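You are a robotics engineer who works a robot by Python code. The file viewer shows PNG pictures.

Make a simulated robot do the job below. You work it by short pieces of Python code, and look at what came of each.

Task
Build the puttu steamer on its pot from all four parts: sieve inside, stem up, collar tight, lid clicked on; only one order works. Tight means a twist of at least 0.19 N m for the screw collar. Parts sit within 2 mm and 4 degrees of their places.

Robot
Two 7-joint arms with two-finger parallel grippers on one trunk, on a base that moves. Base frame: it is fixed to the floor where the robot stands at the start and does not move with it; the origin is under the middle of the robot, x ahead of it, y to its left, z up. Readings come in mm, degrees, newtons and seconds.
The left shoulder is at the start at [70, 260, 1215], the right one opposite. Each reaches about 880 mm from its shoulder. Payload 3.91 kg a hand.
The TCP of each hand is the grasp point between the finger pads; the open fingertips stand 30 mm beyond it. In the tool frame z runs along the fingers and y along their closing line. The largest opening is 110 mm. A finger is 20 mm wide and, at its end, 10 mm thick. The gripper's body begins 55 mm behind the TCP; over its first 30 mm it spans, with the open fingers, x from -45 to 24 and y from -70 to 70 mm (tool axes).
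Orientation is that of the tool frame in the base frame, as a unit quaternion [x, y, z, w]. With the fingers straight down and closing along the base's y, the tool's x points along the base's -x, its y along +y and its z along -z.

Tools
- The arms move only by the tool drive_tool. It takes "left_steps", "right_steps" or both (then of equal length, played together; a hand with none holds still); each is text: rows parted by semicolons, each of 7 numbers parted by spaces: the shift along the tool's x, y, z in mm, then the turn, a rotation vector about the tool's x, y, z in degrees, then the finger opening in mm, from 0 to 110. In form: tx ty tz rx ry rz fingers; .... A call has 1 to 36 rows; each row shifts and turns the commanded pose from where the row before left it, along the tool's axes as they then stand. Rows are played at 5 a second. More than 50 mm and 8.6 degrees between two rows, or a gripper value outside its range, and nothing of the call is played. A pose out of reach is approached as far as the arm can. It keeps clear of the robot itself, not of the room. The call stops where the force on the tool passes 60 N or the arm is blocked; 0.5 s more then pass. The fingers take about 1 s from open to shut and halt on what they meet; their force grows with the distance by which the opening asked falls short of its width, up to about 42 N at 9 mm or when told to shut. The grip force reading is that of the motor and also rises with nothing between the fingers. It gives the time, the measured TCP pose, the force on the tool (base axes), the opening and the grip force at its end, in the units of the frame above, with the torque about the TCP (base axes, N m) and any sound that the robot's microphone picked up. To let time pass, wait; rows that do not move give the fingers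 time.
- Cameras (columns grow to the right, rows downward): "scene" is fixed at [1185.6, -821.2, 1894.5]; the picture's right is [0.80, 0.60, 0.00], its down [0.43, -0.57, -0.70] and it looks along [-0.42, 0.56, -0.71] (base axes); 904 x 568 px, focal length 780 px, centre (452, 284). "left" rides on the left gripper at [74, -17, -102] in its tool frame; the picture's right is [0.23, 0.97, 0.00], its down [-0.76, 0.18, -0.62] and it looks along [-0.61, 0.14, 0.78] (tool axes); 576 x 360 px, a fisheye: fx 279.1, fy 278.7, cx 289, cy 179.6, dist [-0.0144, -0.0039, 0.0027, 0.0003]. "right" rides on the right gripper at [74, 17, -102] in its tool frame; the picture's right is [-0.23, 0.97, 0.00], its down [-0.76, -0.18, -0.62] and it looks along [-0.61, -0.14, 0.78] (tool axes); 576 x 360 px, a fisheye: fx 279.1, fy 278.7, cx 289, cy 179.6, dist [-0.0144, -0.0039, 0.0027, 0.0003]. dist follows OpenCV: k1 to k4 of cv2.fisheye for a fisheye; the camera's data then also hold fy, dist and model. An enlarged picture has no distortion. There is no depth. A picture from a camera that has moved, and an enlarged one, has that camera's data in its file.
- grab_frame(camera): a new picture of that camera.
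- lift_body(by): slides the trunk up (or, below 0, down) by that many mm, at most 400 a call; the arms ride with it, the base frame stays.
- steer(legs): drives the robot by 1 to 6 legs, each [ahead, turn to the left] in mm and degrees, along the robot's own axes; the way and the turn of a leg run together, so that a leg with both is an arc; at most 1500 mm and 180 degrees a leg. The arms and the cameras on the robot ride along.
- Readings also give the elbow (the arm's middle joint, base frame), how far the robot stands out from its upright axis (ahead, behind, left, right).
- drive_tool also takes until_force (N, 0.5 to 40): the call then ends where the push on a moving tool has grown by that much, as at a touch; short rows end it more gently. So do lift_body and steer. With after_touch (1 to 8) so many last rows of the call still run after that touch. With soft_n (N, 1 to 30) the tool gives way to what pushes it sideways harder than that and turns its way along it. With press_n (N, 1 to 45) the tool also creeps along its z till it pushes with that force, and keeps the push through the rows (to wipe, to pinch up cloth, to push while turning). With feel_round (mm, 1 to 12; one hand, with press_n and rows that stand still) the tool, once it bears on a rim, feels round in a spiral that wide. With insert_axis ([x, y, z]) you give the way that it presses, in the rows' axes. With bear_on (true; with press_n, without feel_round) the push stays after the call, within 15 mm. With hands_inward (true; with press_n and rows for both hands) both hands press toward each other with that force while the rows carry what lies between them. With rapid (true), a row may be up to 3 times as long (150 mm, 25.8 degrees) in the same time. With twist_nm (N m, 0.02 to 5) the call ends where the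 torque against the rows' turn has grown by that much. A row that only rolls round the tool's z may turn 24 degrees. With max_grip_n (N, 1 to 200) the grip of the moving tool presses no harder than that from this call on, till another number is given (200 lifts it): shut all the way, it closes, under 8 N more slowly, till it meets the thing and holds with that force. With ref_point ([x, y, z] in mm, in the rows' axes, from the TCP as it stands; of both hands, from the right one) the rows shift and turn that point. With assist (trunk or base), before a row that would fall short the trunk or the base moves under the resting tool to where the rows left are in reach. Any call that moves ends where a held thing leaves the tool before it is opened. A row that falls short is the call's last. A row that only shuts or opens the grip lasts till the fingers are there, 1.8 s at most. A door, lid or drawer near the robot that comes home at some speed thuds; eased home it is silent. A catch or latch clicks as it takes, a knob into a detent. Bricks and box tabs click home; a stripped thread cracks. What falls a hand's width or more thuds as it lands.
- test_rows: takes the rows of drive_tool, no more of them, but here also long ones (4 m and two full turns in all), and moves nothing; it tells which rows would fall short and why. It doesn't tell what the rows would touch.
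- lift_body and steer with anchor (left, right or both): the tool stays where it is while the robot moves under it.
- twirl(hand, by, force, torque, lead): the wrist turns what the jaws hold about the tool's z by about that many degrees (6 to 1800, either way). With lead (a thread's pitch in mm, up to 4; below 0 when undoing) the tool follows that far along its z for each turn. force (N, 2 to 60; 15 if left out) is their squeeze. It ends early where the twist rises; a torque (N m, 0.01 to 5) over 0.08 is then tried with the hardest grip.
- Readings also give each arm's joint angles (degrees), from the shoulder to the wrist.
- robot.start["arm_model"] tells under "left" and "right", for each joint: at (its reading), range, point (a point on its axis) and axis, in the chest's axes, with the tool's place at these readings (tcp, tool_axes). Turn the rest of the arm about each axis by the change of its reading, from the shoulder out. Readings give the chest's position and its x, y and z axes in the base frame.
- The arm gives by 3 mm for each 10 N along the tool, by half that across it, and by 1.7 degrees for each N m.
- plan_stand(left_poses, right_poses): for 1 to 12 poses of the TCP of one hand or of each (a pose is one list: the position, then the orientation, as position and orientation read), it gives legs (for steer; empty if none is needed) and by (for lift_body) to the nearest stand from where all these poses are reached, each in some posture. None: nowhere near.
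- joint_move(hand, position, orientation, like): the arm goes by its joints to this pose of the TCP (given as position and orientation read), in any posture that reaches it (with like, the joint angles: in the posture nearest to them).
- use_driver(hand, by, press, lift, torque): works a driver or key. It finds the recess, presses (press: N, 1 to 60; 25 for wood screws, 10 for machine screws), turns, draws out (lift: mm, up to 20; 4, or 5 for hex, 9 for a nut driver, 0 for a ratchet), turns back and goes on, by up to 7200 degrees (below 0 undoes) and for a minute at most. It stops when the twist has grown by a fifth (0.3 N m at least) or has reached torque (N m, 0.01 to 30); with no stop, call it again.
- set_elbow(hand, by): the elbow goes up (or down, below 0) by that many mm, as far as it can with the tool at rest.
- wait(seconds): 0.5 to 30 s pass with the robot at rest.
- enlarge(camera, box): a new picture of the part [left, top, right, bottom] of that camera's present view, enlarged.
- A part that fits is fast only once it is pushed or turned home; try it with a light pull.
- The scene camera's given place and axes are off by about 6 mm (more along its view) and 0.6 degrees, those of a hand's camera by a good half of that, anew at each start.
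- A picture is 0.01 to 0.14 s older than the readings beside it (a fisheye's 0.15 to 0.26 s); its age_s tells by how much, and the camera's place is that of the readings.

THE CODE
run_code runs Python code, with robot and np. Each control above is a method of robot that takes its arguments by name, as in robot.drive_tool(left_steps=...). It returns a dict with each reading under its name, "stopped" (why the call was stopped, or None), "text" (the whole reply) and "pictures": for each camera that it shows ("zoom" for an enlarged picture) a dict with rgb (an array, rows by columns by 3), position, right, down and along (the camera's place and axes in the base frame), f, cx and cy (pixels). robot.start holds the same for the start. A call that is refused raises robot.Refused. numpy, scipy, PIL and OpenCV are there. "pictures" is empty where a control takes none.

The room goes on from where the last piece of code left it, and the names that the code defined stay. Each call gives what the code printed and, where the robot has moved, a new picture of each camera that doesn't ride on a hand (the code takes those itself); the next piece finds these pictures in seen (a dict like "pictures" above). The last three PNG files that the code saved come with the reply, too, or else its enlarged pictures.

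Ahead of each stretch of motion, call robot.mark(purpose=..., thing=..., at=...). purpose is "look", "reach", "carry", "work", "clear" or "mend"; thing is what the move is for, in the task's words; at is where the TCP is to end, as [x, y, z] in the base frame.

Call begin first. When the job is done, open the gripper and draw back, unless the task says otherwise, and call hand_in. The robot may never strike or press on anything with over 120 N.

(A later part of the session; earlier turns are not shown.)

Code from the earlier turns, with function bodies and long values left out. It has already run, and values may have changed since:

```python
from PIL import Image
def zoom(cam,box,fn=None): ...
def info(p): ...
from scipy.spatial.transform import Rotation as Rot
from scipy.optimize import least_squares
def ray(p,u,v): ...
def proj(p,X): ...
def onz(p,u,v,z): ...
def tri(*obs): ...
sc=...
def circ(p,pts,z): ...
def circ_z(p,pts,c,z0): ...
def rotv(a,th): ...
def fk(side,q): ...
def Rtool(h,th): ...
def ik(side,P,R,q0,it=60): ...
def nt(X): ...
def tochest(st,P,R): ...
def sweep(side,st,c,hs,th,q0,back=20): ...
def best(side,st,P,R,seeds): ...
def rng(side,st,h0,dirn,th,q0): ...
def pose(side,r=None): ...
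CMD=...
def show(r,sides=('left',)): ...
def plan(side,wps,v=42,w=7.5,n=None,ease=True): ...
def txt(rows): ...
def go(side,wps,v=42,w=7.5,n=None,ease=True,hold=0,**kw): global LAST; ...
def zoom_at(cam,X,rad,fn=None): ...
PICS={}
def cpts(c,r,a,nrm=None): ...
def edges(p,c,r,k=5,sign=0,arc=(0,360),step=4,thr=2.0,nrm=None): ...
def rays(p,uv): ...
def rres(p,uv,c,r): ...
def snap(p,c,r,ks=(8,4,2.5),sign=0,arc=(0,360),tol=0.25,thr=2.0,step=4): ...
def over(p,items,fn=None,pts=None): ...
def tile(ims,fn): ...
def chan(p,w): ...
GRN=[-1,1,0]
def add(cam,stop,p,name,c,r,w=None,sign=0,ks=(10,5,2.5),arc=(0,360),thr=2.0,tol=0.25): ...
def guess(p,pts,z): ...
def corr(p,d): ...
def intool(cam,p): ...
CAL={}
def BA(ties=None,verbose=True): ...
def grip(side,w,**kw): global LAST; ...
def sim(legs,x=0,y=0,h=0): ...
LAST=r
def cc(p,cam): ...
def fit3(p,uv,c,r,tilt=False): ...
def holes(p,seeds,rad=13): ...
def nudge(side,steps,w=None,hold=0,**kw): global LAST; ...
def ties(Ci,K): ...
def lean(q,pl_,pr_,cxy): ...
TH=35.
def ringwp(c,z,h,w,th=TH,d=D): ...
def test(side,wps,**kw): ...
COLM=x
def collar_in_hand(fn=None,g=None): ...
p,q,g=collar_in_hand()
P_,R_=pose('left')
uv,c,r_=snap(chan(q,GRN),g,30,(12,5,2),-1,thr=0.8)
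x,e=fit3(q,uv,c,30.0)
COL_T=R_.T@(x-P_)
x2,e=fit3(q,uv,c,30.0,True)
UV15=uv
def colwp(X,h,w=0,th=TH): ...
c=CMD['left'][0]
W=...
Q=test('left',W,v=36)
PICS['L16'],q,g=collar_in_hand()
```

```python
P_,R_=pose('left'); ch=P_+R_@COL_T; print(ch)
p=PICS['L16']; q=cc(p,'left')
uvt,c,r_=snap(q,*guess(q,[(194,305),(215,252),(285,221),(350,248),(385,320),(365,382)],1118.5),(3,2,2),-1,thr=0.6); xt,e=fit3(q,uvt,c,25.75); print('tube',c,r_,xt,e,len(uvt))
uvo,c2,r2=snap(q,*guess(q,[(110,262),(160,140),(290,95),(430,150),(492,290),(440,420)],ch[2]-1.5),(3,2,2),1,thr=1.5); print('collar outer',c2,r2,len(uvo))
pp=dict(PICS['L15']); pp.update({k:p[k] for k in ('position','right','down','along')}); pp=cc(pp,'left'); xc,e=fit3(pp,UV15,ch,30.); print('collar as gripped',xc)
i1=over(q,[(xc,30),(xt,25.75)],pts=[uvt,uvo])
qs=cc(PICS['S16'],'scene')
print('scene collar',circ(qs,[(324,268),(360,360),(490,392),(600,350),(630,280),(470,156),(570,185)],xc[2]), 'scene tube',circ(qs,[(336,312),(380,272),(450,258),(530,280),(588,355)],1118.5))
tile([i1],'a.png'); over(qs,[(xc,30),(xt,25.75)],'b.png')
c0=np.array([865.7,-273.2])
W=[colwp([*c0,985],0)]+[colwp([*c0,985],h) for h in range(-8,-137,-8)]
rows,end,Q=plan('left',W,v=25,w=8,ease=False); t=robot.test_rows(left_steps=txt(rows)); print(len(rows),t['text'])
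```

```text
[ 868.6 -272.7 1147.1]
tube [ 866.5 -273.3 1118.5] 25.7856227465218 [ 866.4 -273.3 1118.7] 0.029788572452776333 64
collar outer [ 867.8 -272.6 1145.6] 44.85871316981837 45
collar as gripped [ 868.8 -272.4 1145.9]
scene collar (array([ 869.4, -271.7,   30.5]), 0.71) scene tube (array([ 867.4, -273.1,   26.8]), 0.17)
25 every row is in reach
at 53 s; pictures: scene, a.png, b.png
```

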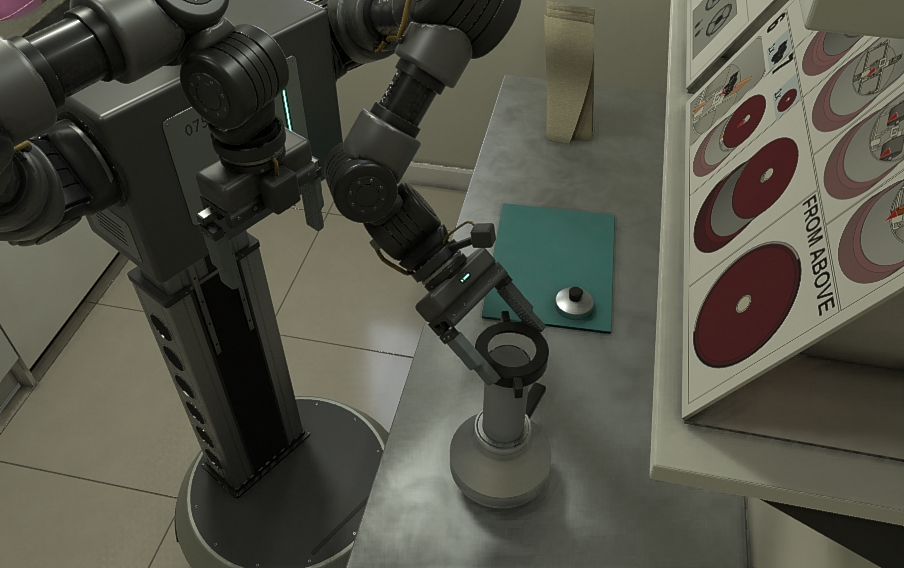

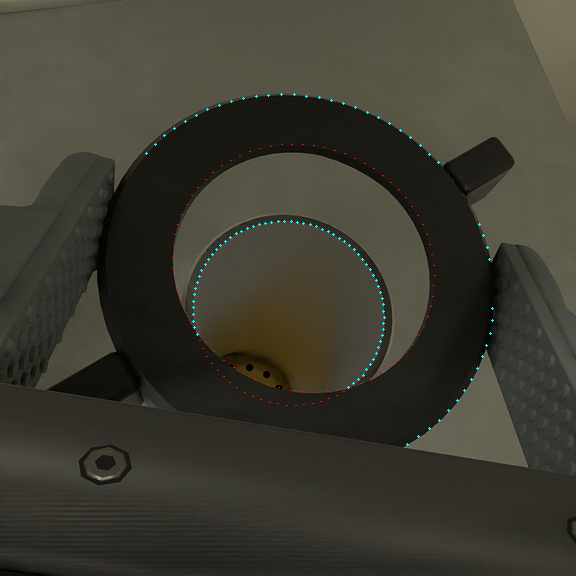

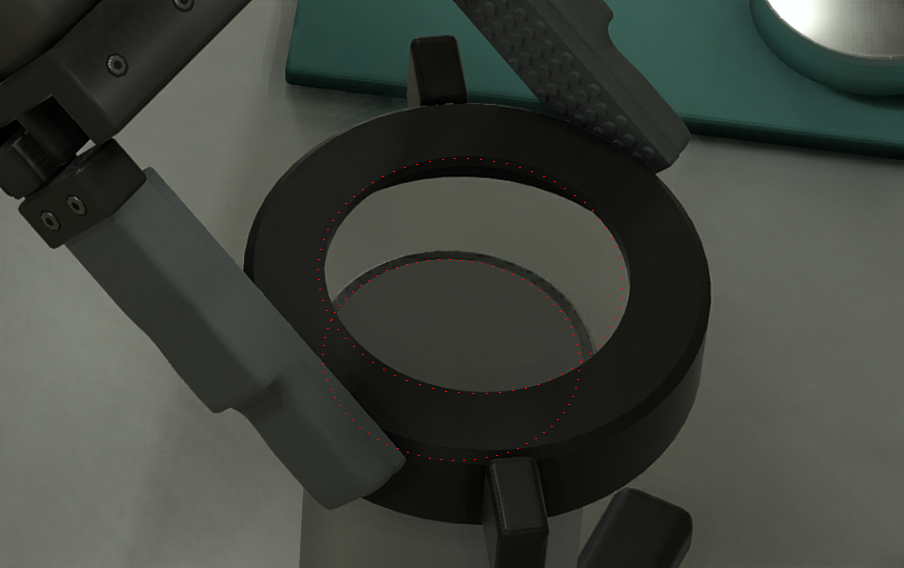

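```python
for k in ('L15','L16'): print(info(PICS[k]))
print(e)
def toolfit(p,uv,c0,r,n0):
    q=corr(intool('left',p),CAL['left']); d=rays(q,uv); o=q['position']
    def f(x):
        n_=Rot.from_rotvec([x[3],x[4],0]).apply(n0); P=o+d*(((x[:3]-o)@n_)/(d@n_))[:,None]; return np.linalg.norm(P-x[:3],axis=1)-r
    s=least_squares(f,list(c0)+[0,0],loss='cauchy',f_scale=0.2); return s.x[:3],np.degrees(s.x[3:]),np.std(s.fun)
N0=Rtool(0,35).T@np.array([0,0,1.])
print(toolfit(PICS['L15'],UV15,COL_T,30,N0))
b=lambda p,g:Image.fromarray(np.clip((p['rgb']/255.)**g*255,0,255).astype(np.uint8))
tile([b(PICS['L15'],0.55),b(PICS['L16'],0.55)],'a.png'); b(PICS['S16'],0.55).save('b.png')
```

```text
{'position': [677.2, 226.6, 1007.0], 'right': [-0.0757, -0.9794, 0.1871], 'down': [-0.9632, 0.0232, -0.2679], 'along': [0.2581, -0.2005, -0.9451], 'f': 630.0, 'cx': 314.3, 'cy': 341.5, 'age_s': 0.225}
{'position': [811.9, -255.1, 1273.2], 'right': [0.1278, -0.9748, 0.1829], 'down': [-0.9471, -0.1747, -0.269], 'along': [0.2942, -0.1389, -0.9456], 'f': 617.2, 'cx': 305.2, 'cy': 339.0, 'age_s': 0.238}
0.06167015832846148
(array([ 1.7,  0.1, 17.1]), array([-0. , -0.5]), np.float64(0.05268606466978832))
at 53 s; pictures: a.png, b.png
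```

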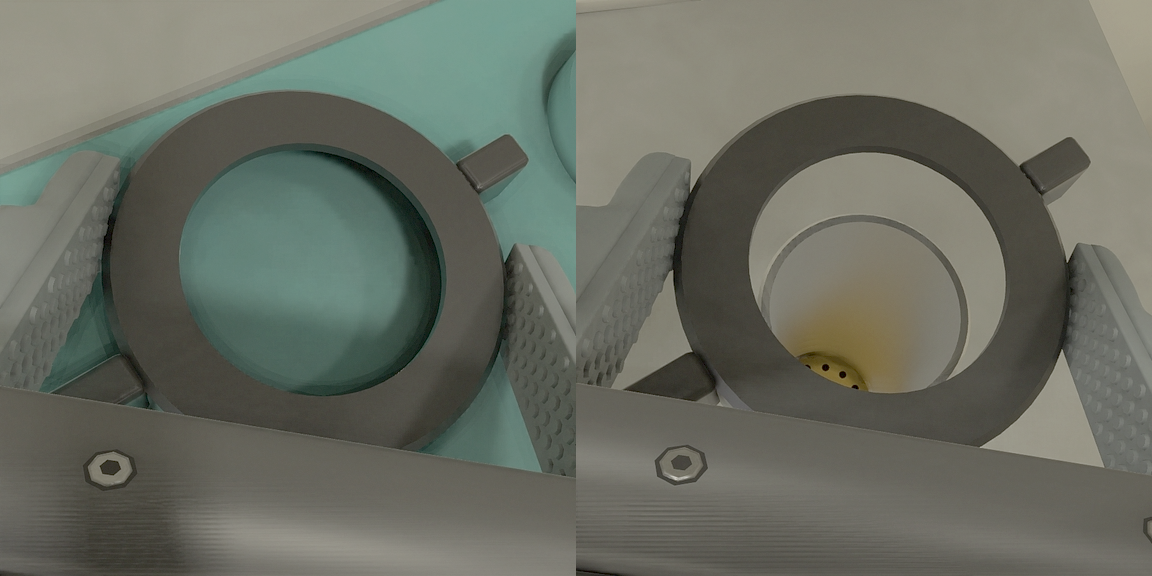

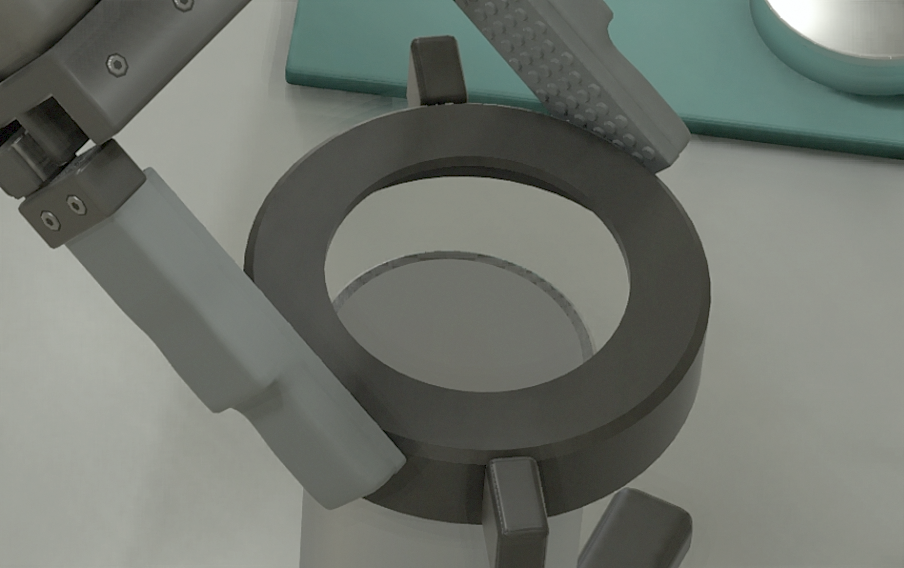

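```python
z0=CMD['left'][0][2]
r=nudge('left',[(-1.4,-0.5,-4),(-1.0,-0.4,-5),(0,0,-5),(0,0,-5),(0,0,-4),(0,0,-4)]+[(0,0,-5)]*23,until_force=5,hold=1)
print(z0-r['left_position'][2])
PICS['L17'],q,g=collar_in_hand(); b(q,0.6).save('a.png')
PICS['S17']=zoom('scene',[450,370,555,470]); b(PICS['S17'],0.6).save('b.png')
```

```text
t 59.3 stopped None
left [ 850.1 -272.9 1014.5] dP [0.7 0.3 1.4] dR [ 0.3 -0.2  0. ] F [-0.4, -1.1, -0.5] M [0.03, -0.02, -0.01] w 91.0 g 41.6 
  q [102.0, -17.4, -135.6, 105.7, -76.6, -45.1, 46.7] elb [720.8, -174.2, 1361.2]
["left joints allow a turn about the tool's z of: [220.0, -120.0]"]
140.5830074730909
at 59 s; pictures: scene, a.png, b.png
```

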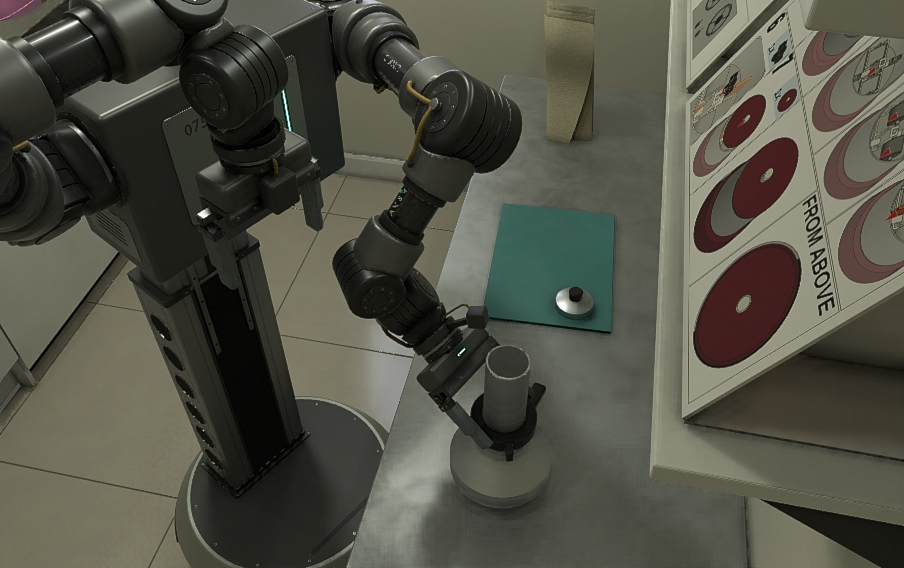

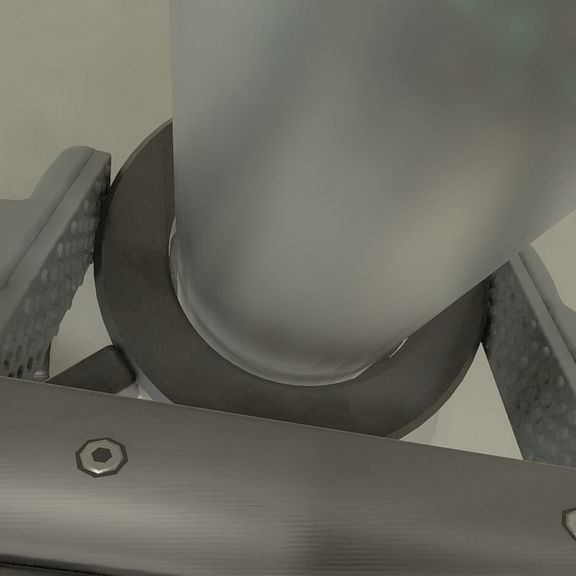

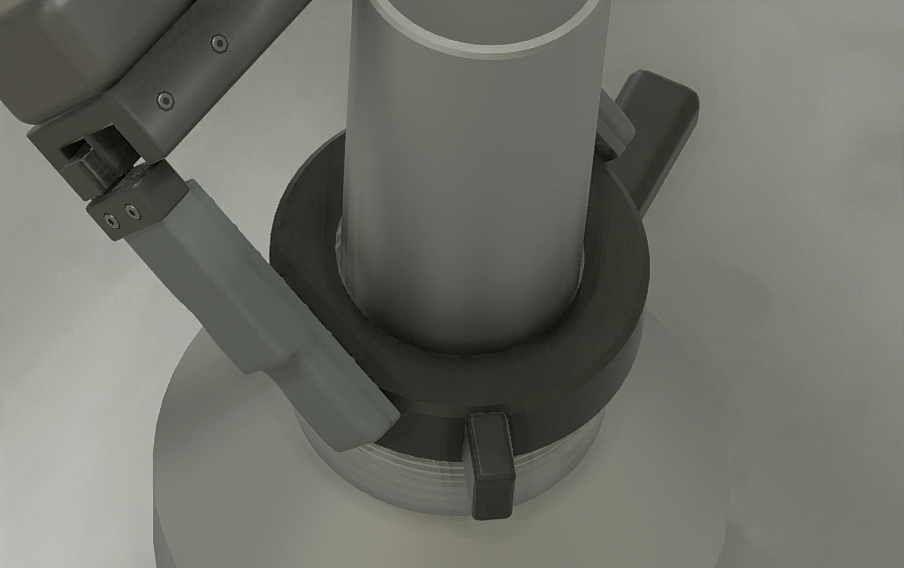

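```python
P_,R_=pose('left'); COL_T=np.array([1.6,0.3,16.8]); ch=P_+R_@COL_T; print(ch)
qs=cc(PICS['S17'],'scene')
print('scene hole',circ(qs,[(334,247),(348,298),(380,333),(455,354),(540,335),(575,300),(586,262)],ch[2]))
q=cc(PICS['L17'],'left')
print('hand hole',circ(q,[(168,255),(180,305),(225,360),(305,386),(355,378),(400,348)],ch[2]))
# tube axis from its two outlines in the hand picture
o=q['position']; ns=[]
for a,b_ in [((168,5),(176,230)),((572,214),(420,328))]:
    n_=np.cross(ray(q,*a)[1],ray(q,*b_)[1]); n_/=np.linalg.norm(n_); n_*=np.sign(n_@(ch-o)); ns.append(n_)
ns=np.array(ns); print(np.round(ns,3)); print('tube axis',np.linalg.solve(ns[:,:2],28.6+ns@o-ns[:,2]*ch[2]))
```

```text
[ 864.8 -273.2 1006.2]
scene hole (array([ 867.1, -273.8,   30.5]), 0.36)
hand hole (array([ 864.6, -272.5,   29.7]), 0.07)
[[ 0.2 -1.   0. ]
 [ 0.7  0.7  0. ]]
tube axis [ 865.5 -273.1]
at 59 s; pictures: none, as the robot has not moved
```

```python
z0=pose('left')[0][2]; zc0=CMD['left'][0][2]
r=nudge('left',[(0.2,-0.3,-2.5),(0,0,-3),(0,0,-2.5),(0,0,-2)]+[(0,0,-1.2)]*15,until_force=5)
print(z0-r['left_position'][2])
PICS['L18'],q,g=collar_in_hand(); b(q,0.6).save('a.png')
PICS['S18']=zoom('scene',[450,370,555,470]); b(PICS['S18'],0.6).save('b.png')
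pr_=robot.grab_frame(camera='right')['pictures']['right']; Image.fromarray(pr_['rgb']).resize((1152,720),Image.LANCZOS).save('c.png')
```

```text
t 62.4 stopped stopped in row 13 (left hand): the force on the tool changed by as much as was asked; the commanded pose now lies on the row's line, as far along as the tool got
left [ 851.1 -273.5  996.8] dP [ 1.5  0.  11.7] dR [ 0.1 -0.2 -0.1] F [0.7, -0.2, -0.3] M [-0.05, -0.02, -0.02] w 90.9 g 41.0 
  q [98.1, -16.4, -135.0, 103.1, -78.1, -47.8, 45.2] elb [727.4, -164.9, 1341.5]
["left joints allow a turn about the tool's z of: [220.0, -130.0]", "stopped in row 13 (left hand): the force on the tool changed by as much as was asked; the commanded pose now lies on the row's line, as far along as the tool got"]
17.700000000000045
at 62 s; pictures: scene, a.png, b.png, c.png
```

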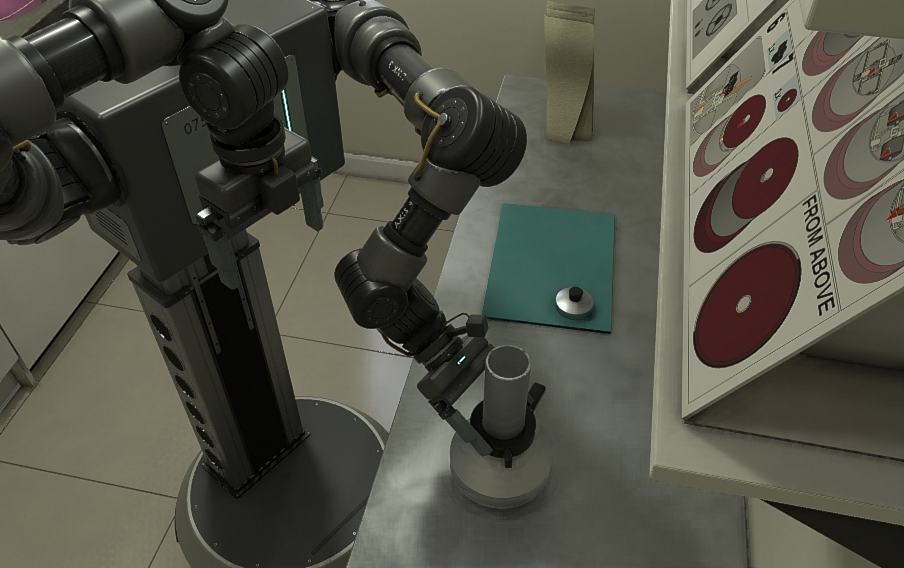

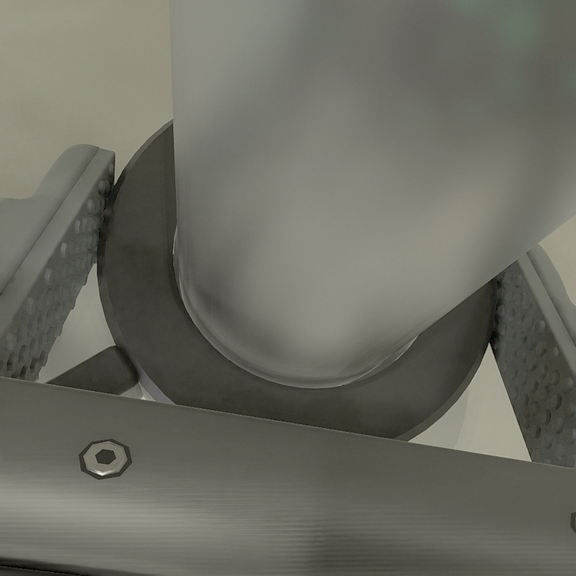

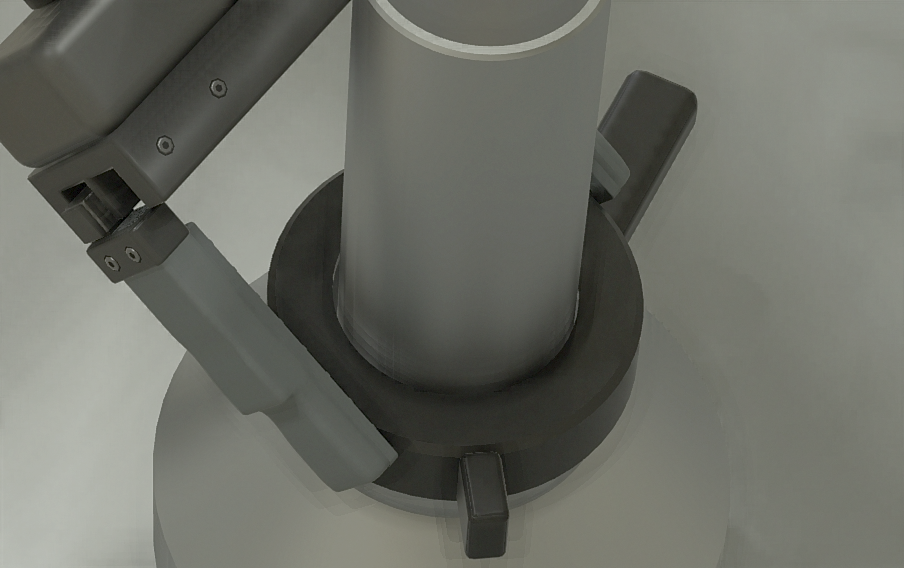

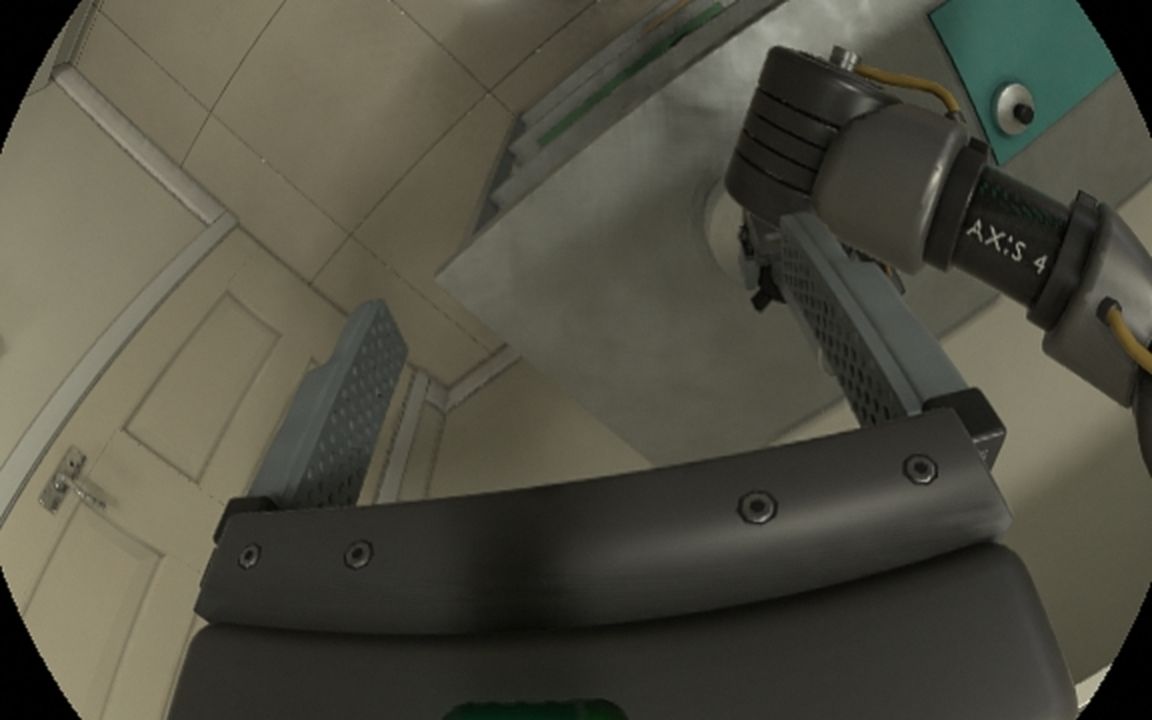

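```python
CMD['left'][0][2]=996.8
def turn(side,deg,ref,th=TH,step=8.,press=6,twist=None,ease=True):
    """clockwise (seen from above) about the upright through ref (tool axes)"""
    global LAST
    up=Rtool(0,th).T@np.array([0,0,1.]); c=CMD[side]
    n=int(np.ceil(deg/step+(0.9 if ease else 0))); sp=np.ones(n)
    if ease and n>=3: sp[0]=0.55; sp[-1]=0.55
    a=sp/sp.sum()*deg
    rows=[np.r_[0,0,0,-up*x,c[4]] for x in a]
    kw=dict(ref_point=[float(x) for x in ref])
    if press: kw.update(press_n=press,insert_axis=[float(x) for x in -up])
    if twist: kw['twist_nm']=twist
    r=robot.drive_tool(**{side+'_steps':txt(rows)},**kw); LAST=r
    X=c[0]+c[1]@ref; P,R=pose(side,r)
    hm=np.degrees(np.arctan2(R[0,1],-R[1,1]))  # heading from the closing line
    hy=np.degrees(np.arctan2(Rtool(c[2],th)[0,1],-Rtool(c[2],th)[1,1])); dh=(hm-hy+180)%360-180
    if dh>20: dh-=360
    c[2]=c[2]-deg if r['stopped'] is None else c[2]+dh
    c[1]=Rtool(c[2],th); c[0]=X-c[1]@ref
    show(r,(side,)); print('turned',round(dh,1),'ring at',P+R@ref)
    return r
def potlook(fn):
    p=zoom('scene',[440,360,570,510]); b(p,0.7).save(fn); return p
robot.mark(purpose="work",thing="collar",at=[float(x) for x in colwp([866,-273,985],-130)[:3]])
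r=turn('left',36,COL_T,press=6,twist=0.25)
PICS['S19']=zoom('scene',[450,370,555,470]); b(PICS['S19'],0.6).save('b.png')
```

```text
t 64.0 stopped None
left [ 853.4 -266.4  996.9] dP [ 0.8 -1.4  0.1] dR [-0.2 -0.6  0.2] F [0.9, 0.1, 3.3] M [-0.18, -0.05, -0.03] w 90.9 g 41.8 
  q [100.9, 8.9, -147.9, 113.2, 7.7, -53.0, -52.5] elb [755.3, 5.7, 1358.4]
["left joints allow a turn about the tool's z of: [120.0, -320.0]"]
turned -35.8 ring at [ 865.2 -275.3  988.7]
at 64 s; pictures: scene, b.png
```

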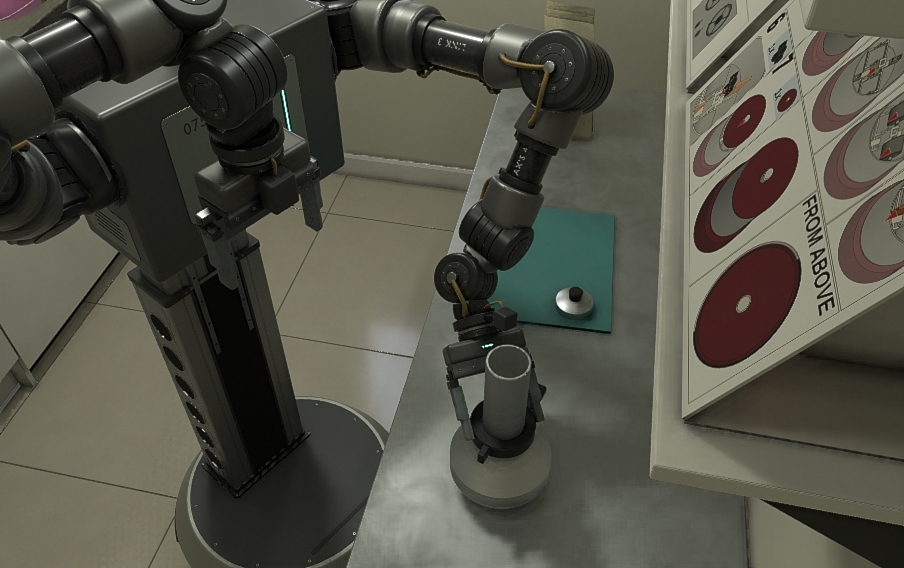

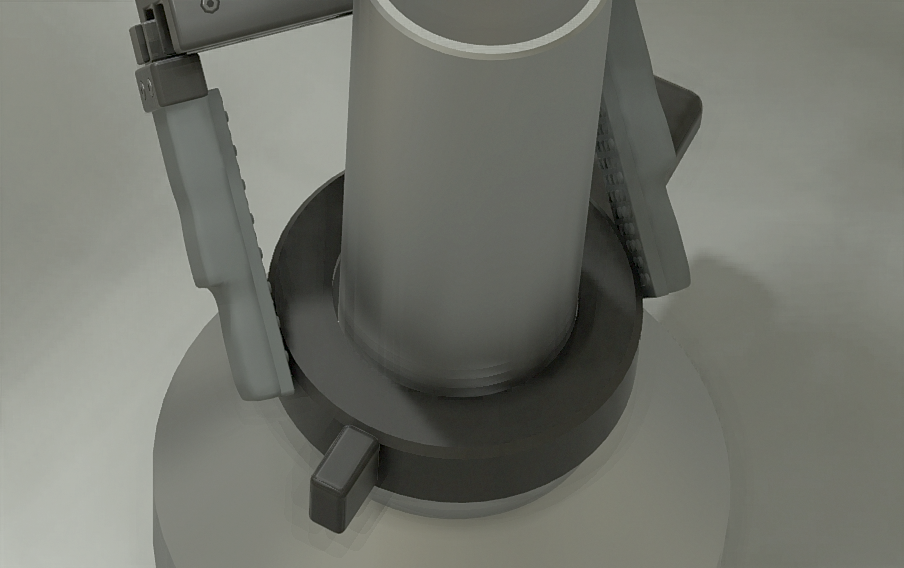

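```python
cL=CMD['left'][0]+CMD['left'][1]@COL_T
W=[colwp(cL,h) for h in range(-44,-150,-8)]
rows,end,Q=plan('left',W,v=25,w=8.01,ease=False,n=len(W)); t=robot.test_rows(left_steps=txt(rows)); print([w[3] for w in W],t['text'])
PC=np.array([866.,-273.3])
for h0 in (145,135,125):
    W=[(800,-440,1200,h0+10,60,110),ringwp(PC+[25,-25],1030,h0,110),ringwp(PC,982,h0,110)]
    rows,end,Q=plan('right',W,v=60,w=10,ease=False,n=9)
    sv=CMD['right']; CMD['right']=end
    W2=[ringwp(PC,982,h,110) for h in range(h0-10,-50,-10)]
    rows2,_,_=plan('right',W2,v=60,w=10,ease=False,n=len(W2)); CMD['right']=sv
    t=robot.test_rows(right_steps=txt(np.r_[rows,rows2])); print(h0,len(rows),[w[3] for w in W2],t['text'])
```

```text
[-44, -52, -60, -68, -76, -84, -92, -100, -108, -116, -124, -132, -140, -148] every row is in reach
145 9 [135, 125, 115, 105, 95, 85, 75, 65, 55, 45, 35, 25, 15, 5, -5, -15, -25, -35, -45] right hand would fall short: row 8, 9, 10, 25, 26, 27, 28 (row 8: the arm is stretched; short by 50.0 mm and 2.0 degrees; no clear posture reaches the last pose from here; it does with the base -100.0 mm ahead and 0.0 to the left and the trunk moved by -150.0; with assist the robot looks for a place from which the rows are in reach)
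135 9 [125, 115, 105, 95, 85, 75, 65, 55, 45, 35, 25, 15, 5, -5, -15, -25, -35, -45] right hand would fall short: row 24, 25, 26, 27 (row 24: the arm would meet the other arm; short by 3.0 mm and 12.0 degrees; no clear posture reaches the last pose from here; it does with the base -100.0 mm ahead and 0.0 to the left and the trunk moved by -150.0; with assist the robot looks for a place from which the rows are in reach)
125 9 [115, 105, 95, 85, 75, 65, 55, 45, 35, 25, 15, 5, -5, -15, -25, -35, -45] right hand would fall short: row 23, 24, 25, 26 (row 23: the arm would meet the other arm; short by 3.0 mm and 12.0 degrees; no clear posture reaches the last pose from here; it does with the base -100.0 mm ahead and 0.0 to the left and the trunk moved by -150.0; with assist the robot looks for a place from which the rows are in reach)
at 64 s; pictures: scene
```

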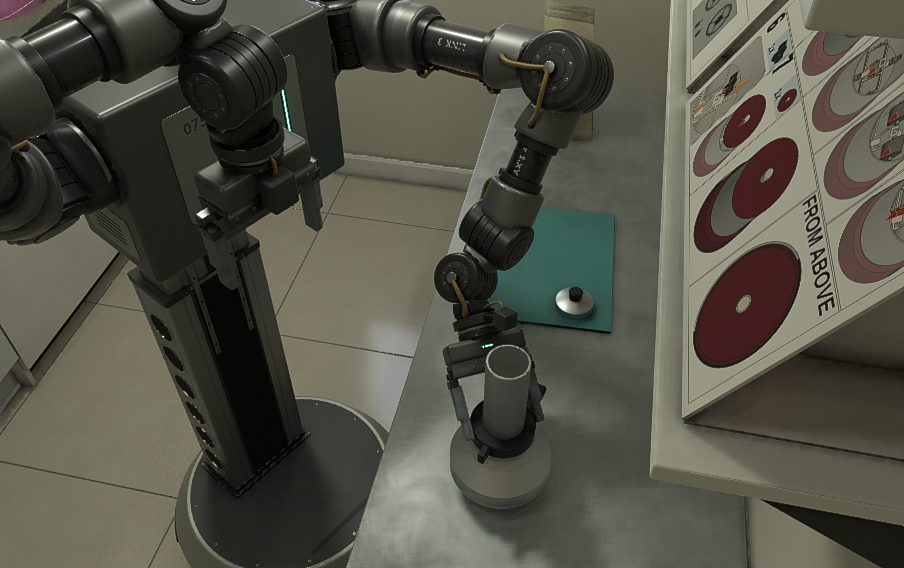

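```python
pr_=robot.grab_frame(camera='right')['pictures']['right']
im=b(pr_,0.7).crop((456,220,576,360)).resize((720,840),Image.LANCZOS); im.save('a.png')
scq=cc(sc,'scene')
for z in (1250,1300,1350,1400,1450,1500):
    A=onz(scq,653,463,z); B=onz(scq,669,5,z)
    pts=np.array([A+(B-A)*u for u in np.linspace(0,1.6,9)]); print(z,nt(A),nt(B),np.round(proj(pr_,pts)).astype(int).tolist())
```

```text
1250 [ 834.2 -811.2] [829.9 142.8] [[381, 325], [475, 281], [562, 223], [624, 165], [665, 116], [691, 78], [710, 47], [723, 23], [734, 3]]
1300 [ 826.2 -844.3] [822.3  35.6] [[367, 353], [458, 318], [549, 264], [619, 205], [665, 151], [695, 108], [715, 73], [730, 45], [740, 23]]
1350 [ 818.3 -877.4] [814.8 -71.6] [[352, 381], [438, 355], [530, 310], [607, 252], [661, 194], [696, 145], [720, 106], [736, 73], [748, 47]]
1400 [ 810.4 -910.6] [ 807.2 -178.8] [[335, 408], [414, 392], [503, 358], [587, 306], [650, 248], [693, 194], [722, 148], [742, 110], [755, 79]]
1450 [ 802.5 -943.7] [ 799.6 -286. ] [[318, 434], [387, 427], [470, 405], [555, 364], [628, 311], [682, 255], [719, 204], [744, 160], [761, 123]]
1500 [ 794.6 -976.8] [ 792.  -393.2] [[301, 458], [360, 457], [432, 447], [512, 422], [590, 380], [655, 328], [704, 275], [738, 226], [762, 182]]
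at 64 s; pictures: a.png
```

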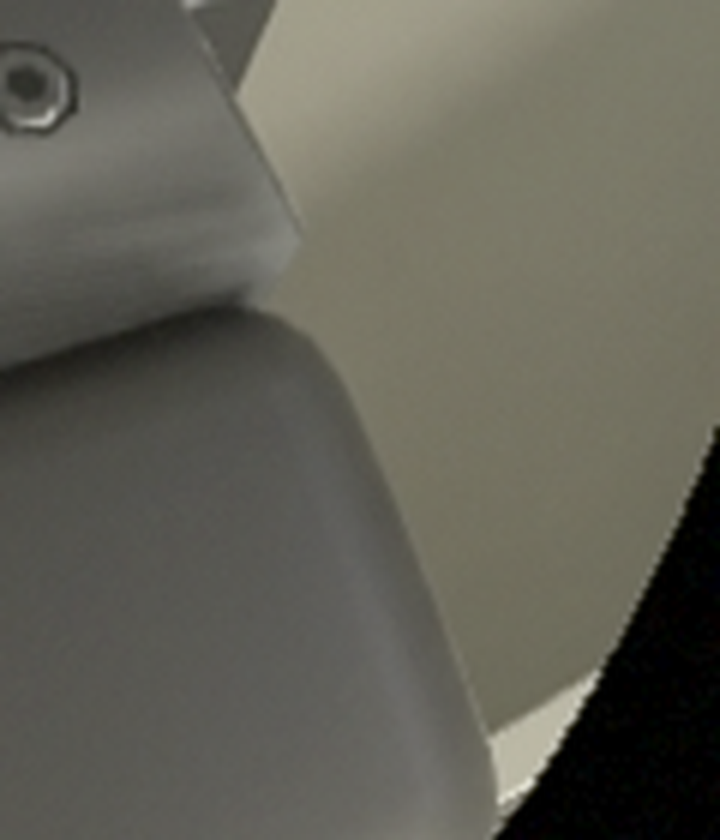

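```python
r=turn('left',104,COL_T,press=6,twist=0.25)
PICS['S20']=zoom('scene',[450,370,555,470]); b(PICS['S20'],0.6).save('b.png')
f=robot.grab_frame(camera='left')['pictures']['left']; b(f,0.7).resize((1152,720),Image.LANCZOS).save('a.png')
```

```text
t 67.4 stopped None
left [ 876.1 -263.3  996.6] dP [ 0.4  1.3 -0.2] dR [-0.2 -0.1 -0.1] F [-1.6, 0.9, 3.9] M [0.11, 0.09, -0.05] w 90.9 g 42.4 
  q [82.7, 2.4, -142.0, 36.4, 24.1, 86.3, -106.8] elb [750.7, -40.8, 1241.4]
["left joints allow a turn about the tool's z of: [80.0, -300.0]"]
turned -104.1 ring at [ 864.7 -272.5  988.3]
at 67 s; pictures: scene, b.png, a.png
```

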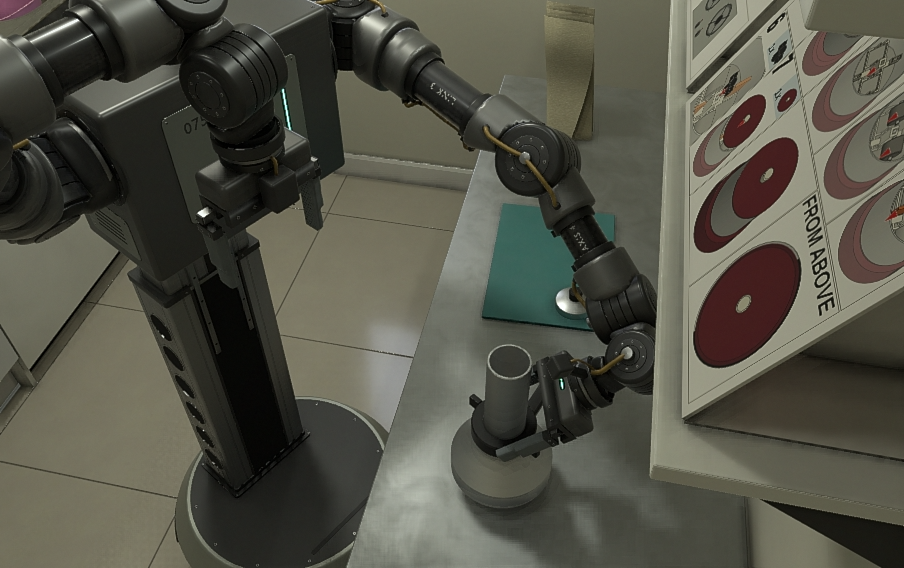

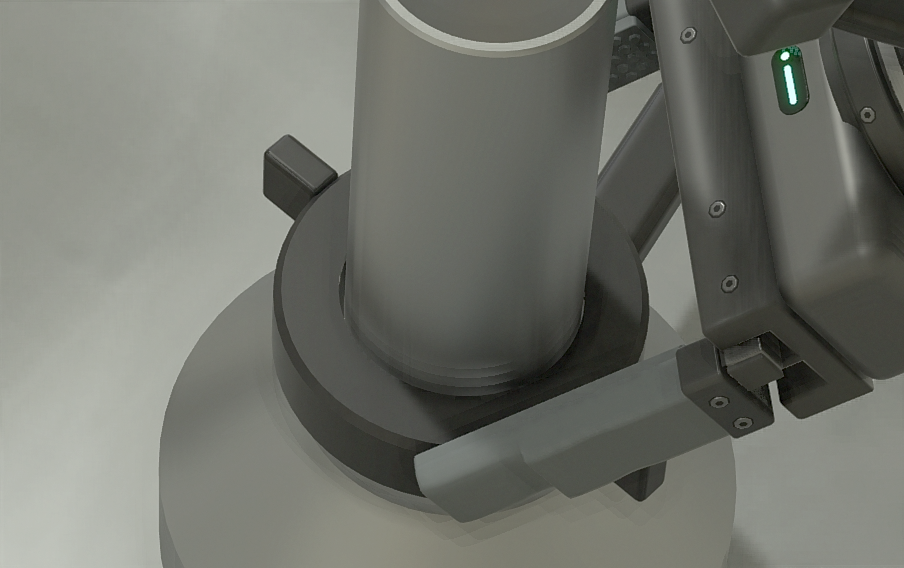

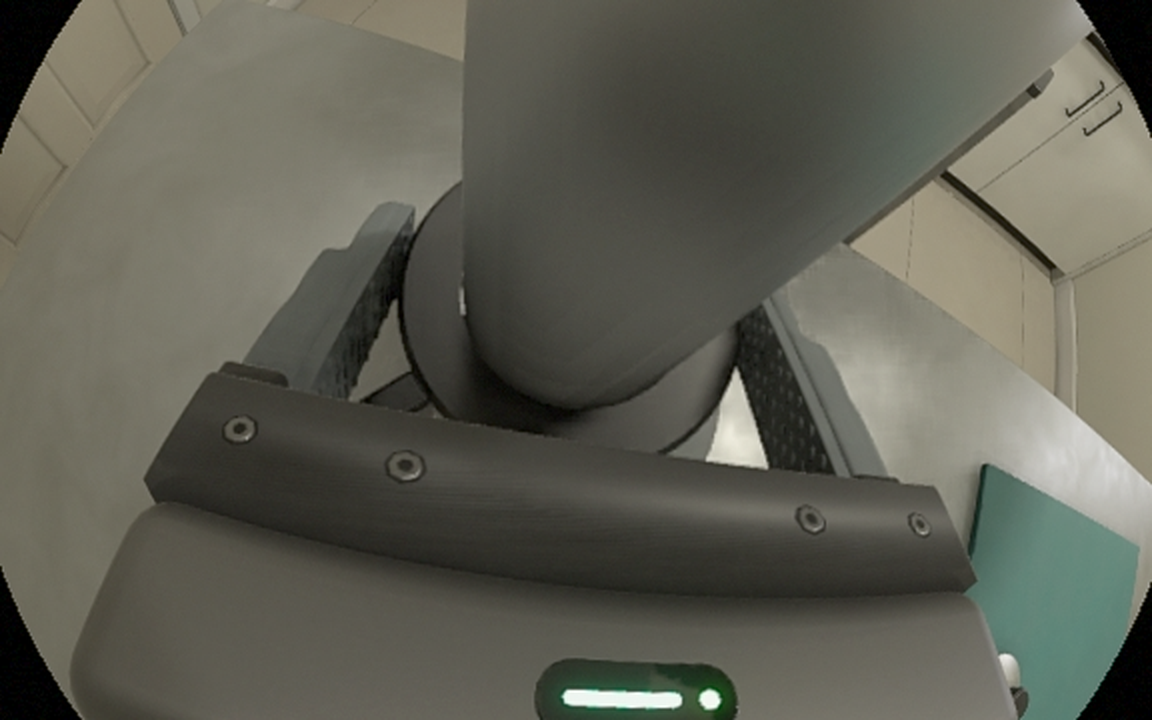

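```python
def potfit(p,c0=(866,-273)):
    q=cc(p,'scene'); q=dict(q); q['rgb']=np.array(b(q,0.6))
    c=np.array([c0[0],c0[1],909.2])
    for k in (12,5,2.5):
        uv=edges(q,c,74.07,k,0,(0,360),thr=0.7,step=3)
        c[:2]=least_squares(lambda x:rres(q,uv,[x[0],x[1],909.2],74.07),c[:2],loss='cauchy',f_scale=0.15).x
    return c,q,uv[abs(rres(q,uv,c,74.07))<0.25]
def colz(q,c,z0,r=45.9,arc=(-130,-10)):
    """height of the collar's lower outer edge, on the pot's axis"""
    z=z0
    for k in (10,4,2.5):
        uv=edges(q,[c[0],c[1],z],r,k,1,arc,thr=1.5,step=2)
        z=least_squares(lambda x:rres(q,uv,[c[0],c[1],x[0]],r),[z],loss='cauchy',f_scale=0.15).x[0]
    return z,uv
PICS['S20b']=zoom('scene',[440,385,565,515])
for k in ('S18','S19','S20','S20b'):
    c,q,uv=potfit(PICS[k]); z,uv2=colz(q,c,967); print(k,c,len(uv),round(z,2))
over(q,[(c,74.07),([c[0],c[1],z],45.9)],'b.png',[uv,uv2])
qs=cc(PICS['S9'],'scene'); ql0=cc(PICS['L0_pot'],'left'); q11=cc(PICS['L11_pot'],'left'); q5=cc(PICS['L5_pot'],'left')
for z in (902,905,908):
    print(z,[onz(qs,*u,z) for u in [(646,43),(712,68),(553,197),(608,250)]],'L5',[onz(q5,*u,z) for u in [(269,0),(265,130),(338,0),(326,135)]],'L11',[onz(q11,*u,z) for u in [(0,47),(100,122),(0,145),(66,191)]])
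f=robot.grab_frame(camera='left')['pictures']['left']
tile([b(PICS['L0_pot'],0.6),b(PICS['L11_pot'],0.6)],'a.png')
```

```text
S18 [ 866.3 -273.1  909.2] 30 966.45
S19 [ 866.5 -273.5  909.2] 41 966.18
S20 [ 867.2 -271.8  909.2] 39 965.37
S20b [ 867.2 -271.8  909.2] 83 965.4
902 [array([ 834.6, -130.8,  902. ]), array([ 853. , -127.2,  902. ]), array([ 842.5, -187. ,  902. ]), array([ 862.8, -192.2,  902. ])] L5 [array([ 838.1, -165.7,  902. ]), array([ 844.3, -200.5,  902. ]), array([ 859.3, -161.9,  902. ]), array([ 865.4, -198.3,  902. ])] L11 [array([ 862.8, -166.4,  902. ]), array([ 867.5, -196.8,  902. ]), array([ 843. , -178.8,  902. ]), array([ 846.4, -199.5,  902. ])]
905 [array([ 835.7, -132.9,  905. ]), array([ 854. , -129.3,  905. ]), array([ 843.5, -188.9,  905. ]), array([ 863.8, -194. ,  905. ])] L5 [array([ 837.9, -165.7,  905. ]), array([ 844.1, -200.2,  905. ]), array([ 858.9, -161.9,  905. ]), array([ 865. , -197.9,  905. ])] L11 [array([ 863.4, -166.9,  905. ]), array([ 868.1, -197. ,  905. ]), array([ 843.7, -179.2,  905. ]), array([ 847.1, -199.7,  905. ])]
908 [array([ 836.7, -134.9,  908. ]), array([ 855. , -131.4,  908. ]), array([ 844.6, -190.7,  908. ]), array([ 864.8, -195.9,  908. ])] L5 [array([ 837.7, -165.7,  908. ]), array([ 843.8, -199.8,  908. ]), array([ 858.5, -162. ,  908. ]), array([ 864.5, -197.6,  908. ])] L11 [array([ 863.9, -167.4,  908. ]), array([ 868.6, -197.2,  908. ]), array([ 844.5, -179.5,  908. ]), array([ 847.9, -199.9,  908. ])]
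at 67 s; pictures: b.png, a.png
```

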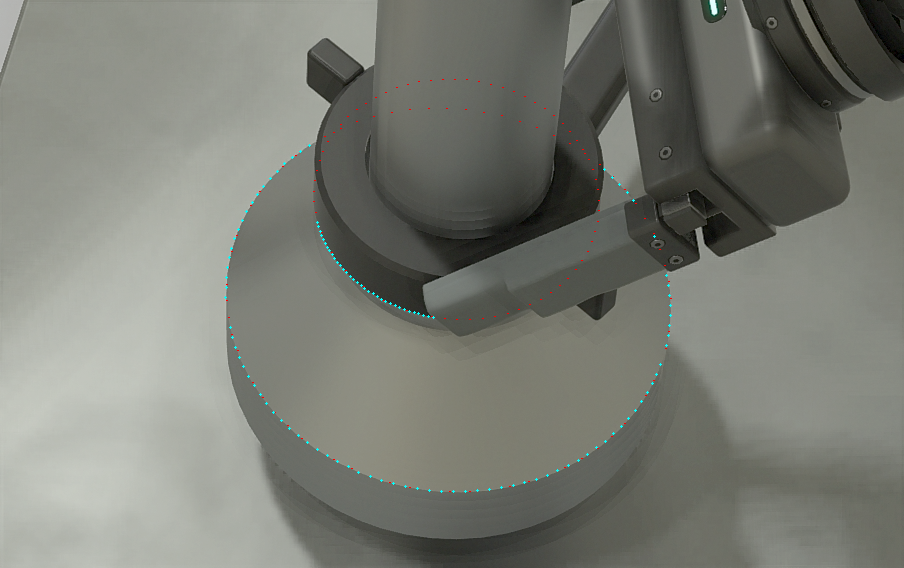

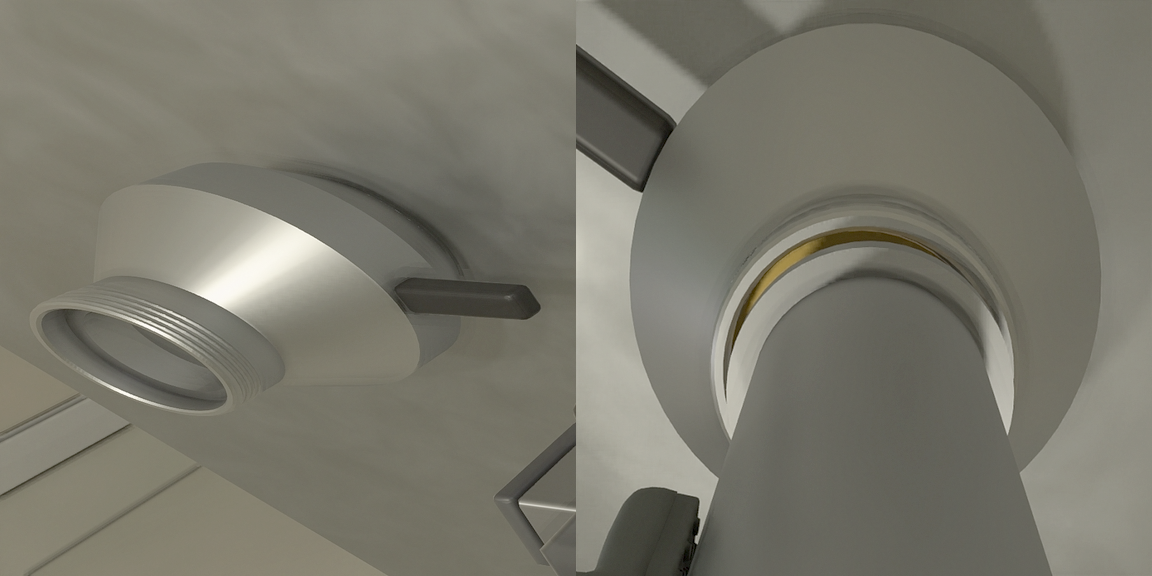

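```python
qs=cc(PICS['S20'],'scene'); PC=np.array([867.2,-271.8])
E=np.array([onz(qs,*u,905.5) for u in [(598,185),(663,85),(643,262),(680,205)]]); print(E)
qs9=cc(PICS['S9'],'scene'); E9=np.array([onz(qs9,*u,905.5) for u in [(553,197),(636,55),(616,260),(712,97)]]); print(E9)
for e_ in (E,E9): print([round(float(np.degrees(np.arctan2(*(e_[i+1]-e_[i])[1::-1]))),1) for i in (0,2)])
def polar(r,a): return PC+r*np.array([np.cos(np.radians(a)),np.sin(np.radians(a))])
HA=98.5
WL=[ringwp(polar(35,40),995,-140,108),ringwp(polar(85,52),995,-128,100),ringwp(polar(122,85),965,-95,60),ringwp(polar(124,HA),932,HA-180,50)]
WR=[(790,-400,1255,152,58,110),ringwp(polar(14,-45),1160,135,110),ringwp(polar(8,-45),1080,135,110),ringwp(PC,1012,135,110)]
def both(WL,WR,n,hold=0,dry=False,**kw):
    global LAST
    a,ea,Qa=plan('left',WL,n=n); b_,eb,Qb=plan('right',WR,n=n)
    print('max steps',[(round(np.linalg.norm(x[:,:3],axis=1).max()),round(np.linalg.norm(x[:,3:6],axis=1).max(),1)) for x in (a,b_)])
    if hold: a,b_=[np.r_[x,np.tile(np.r_[np.zeros(6),x[-1,6]],(hold,1))] for x in (a,b_)]
    if dry: print(robot.test_rows(left_steps=txt(a),right_steps=txt(b_))['text']); return Qa,Qb
    r=robot.drive_tool(left_steps=txt(a),right_steps=txt(b_),**kw); LAST=r; CMD['left']=ea; CMD['right']=eb; show(r,('left','right')); return r
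sv=CMD['left'][4]; CMD['left'][4]=108
Qa,Qb=both(WL,WR,17,dry=True); CMD['left'][4]=sv
print(np.c_[Qa,Qb])
```

```text
[[ 849.  -172.6  905.5]
 [ 844.7 -133.3  905.5]
 [ 872.4 -186.4  905.5]
 [ 870.3 -164.7  905.5]]
[[ 843.7 -189.2  905.5]
 [ 835.9 -138.1  905.5]
 [ 867.2 -195.7  905.5]
 [ 859.2 -137.6  905.5]]
[96.1, 95.5]
[98.7, 97.9]
max steps [(23, np.float64(5.3)), (42, np.float64(7.9))]
every row is in reach
[[ 886.1 -257.5 1000.7 -140.    35.   108.   659.6 -431.2 1327.4  175.
    87.5  110. ]
 [ 903.4 -242.6 1006.2 -140.    35.   108.   681.7 -429.4 1317.6  171.1
    82.6  110. ]
 [ 915.2 -226.  1006.5 -138.5   35.   107.1  703.7 -425.9 1306.9  167.2
    77.6  110. ]
 [ 925.  -207.8 1006.5 -133.7   35.   104.1  725.4 -421.1 1295.1  163.3
    72.7  110. ]
 [ 929.6 -192.9 1006.5 -128.4   35.   100.3  747.  -415.1 1282.5  159.5
    67.8  110. ]
 [ 928.5 -182.1 1005.9 -124.2   35.    96.4  768.3 -408.  1269.2  155.8
    63.   110. ]
 [ 925.  -171.5 1004.1 -119.9   35.    91.5  789.5 -400.2 1255.3  152.1
    58.1  110. ]
 [ 919.4 -161.7 1001.2 -115.7   35.    86.1  813.6 -384.  1241.1  147.9
    52.5  110. ]
 [ 912.4 -152.8  997.3 -111.5   35.    80.3  840.7 -356.6 1226.1  143.2
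    46.2  110. ]
 [ 904.3 -145.2  992.7 -107.3   35.    74.4  865.7 -326.6 1209.4  138.9
    40.4  110. ]
 [ 895.7 -139.3  987.5 -103.    35.    68.8  883.3 -302.6 1190.2  135.9
    36.3  110. ]
 [ 886.9 -135.5  981.8  -98.8   35.    63.8  888.6 -292.8 1167.2  135.
    35.   110. ]
 [ 878.5 -133.9  975.9  -94.6   35.    59.6  887.2 -290.9 1133.9  135.
    35.   110. ]
 [ 869.3 -133.4  967.7  -90.4   35.    56.1  884.8 -289.3 1096.3  135.
    35.   110. ]
 [ 858.8 -133.1  956.8  -86.1   35.    53.   882.2 -286.8 1061.5  135.
    35.   110. ]
 [ 850.4 -133.   947.8  -83.    35.    50.9  879.9 -284.5 1035.6  135.
    35.   110. ]
 [ 846.5 -133.   943.5  -81.5   35.    50.   878.8 -283.4 1023.5  135.
    35.   110. ]]
at 67 s; pictures: scene
```

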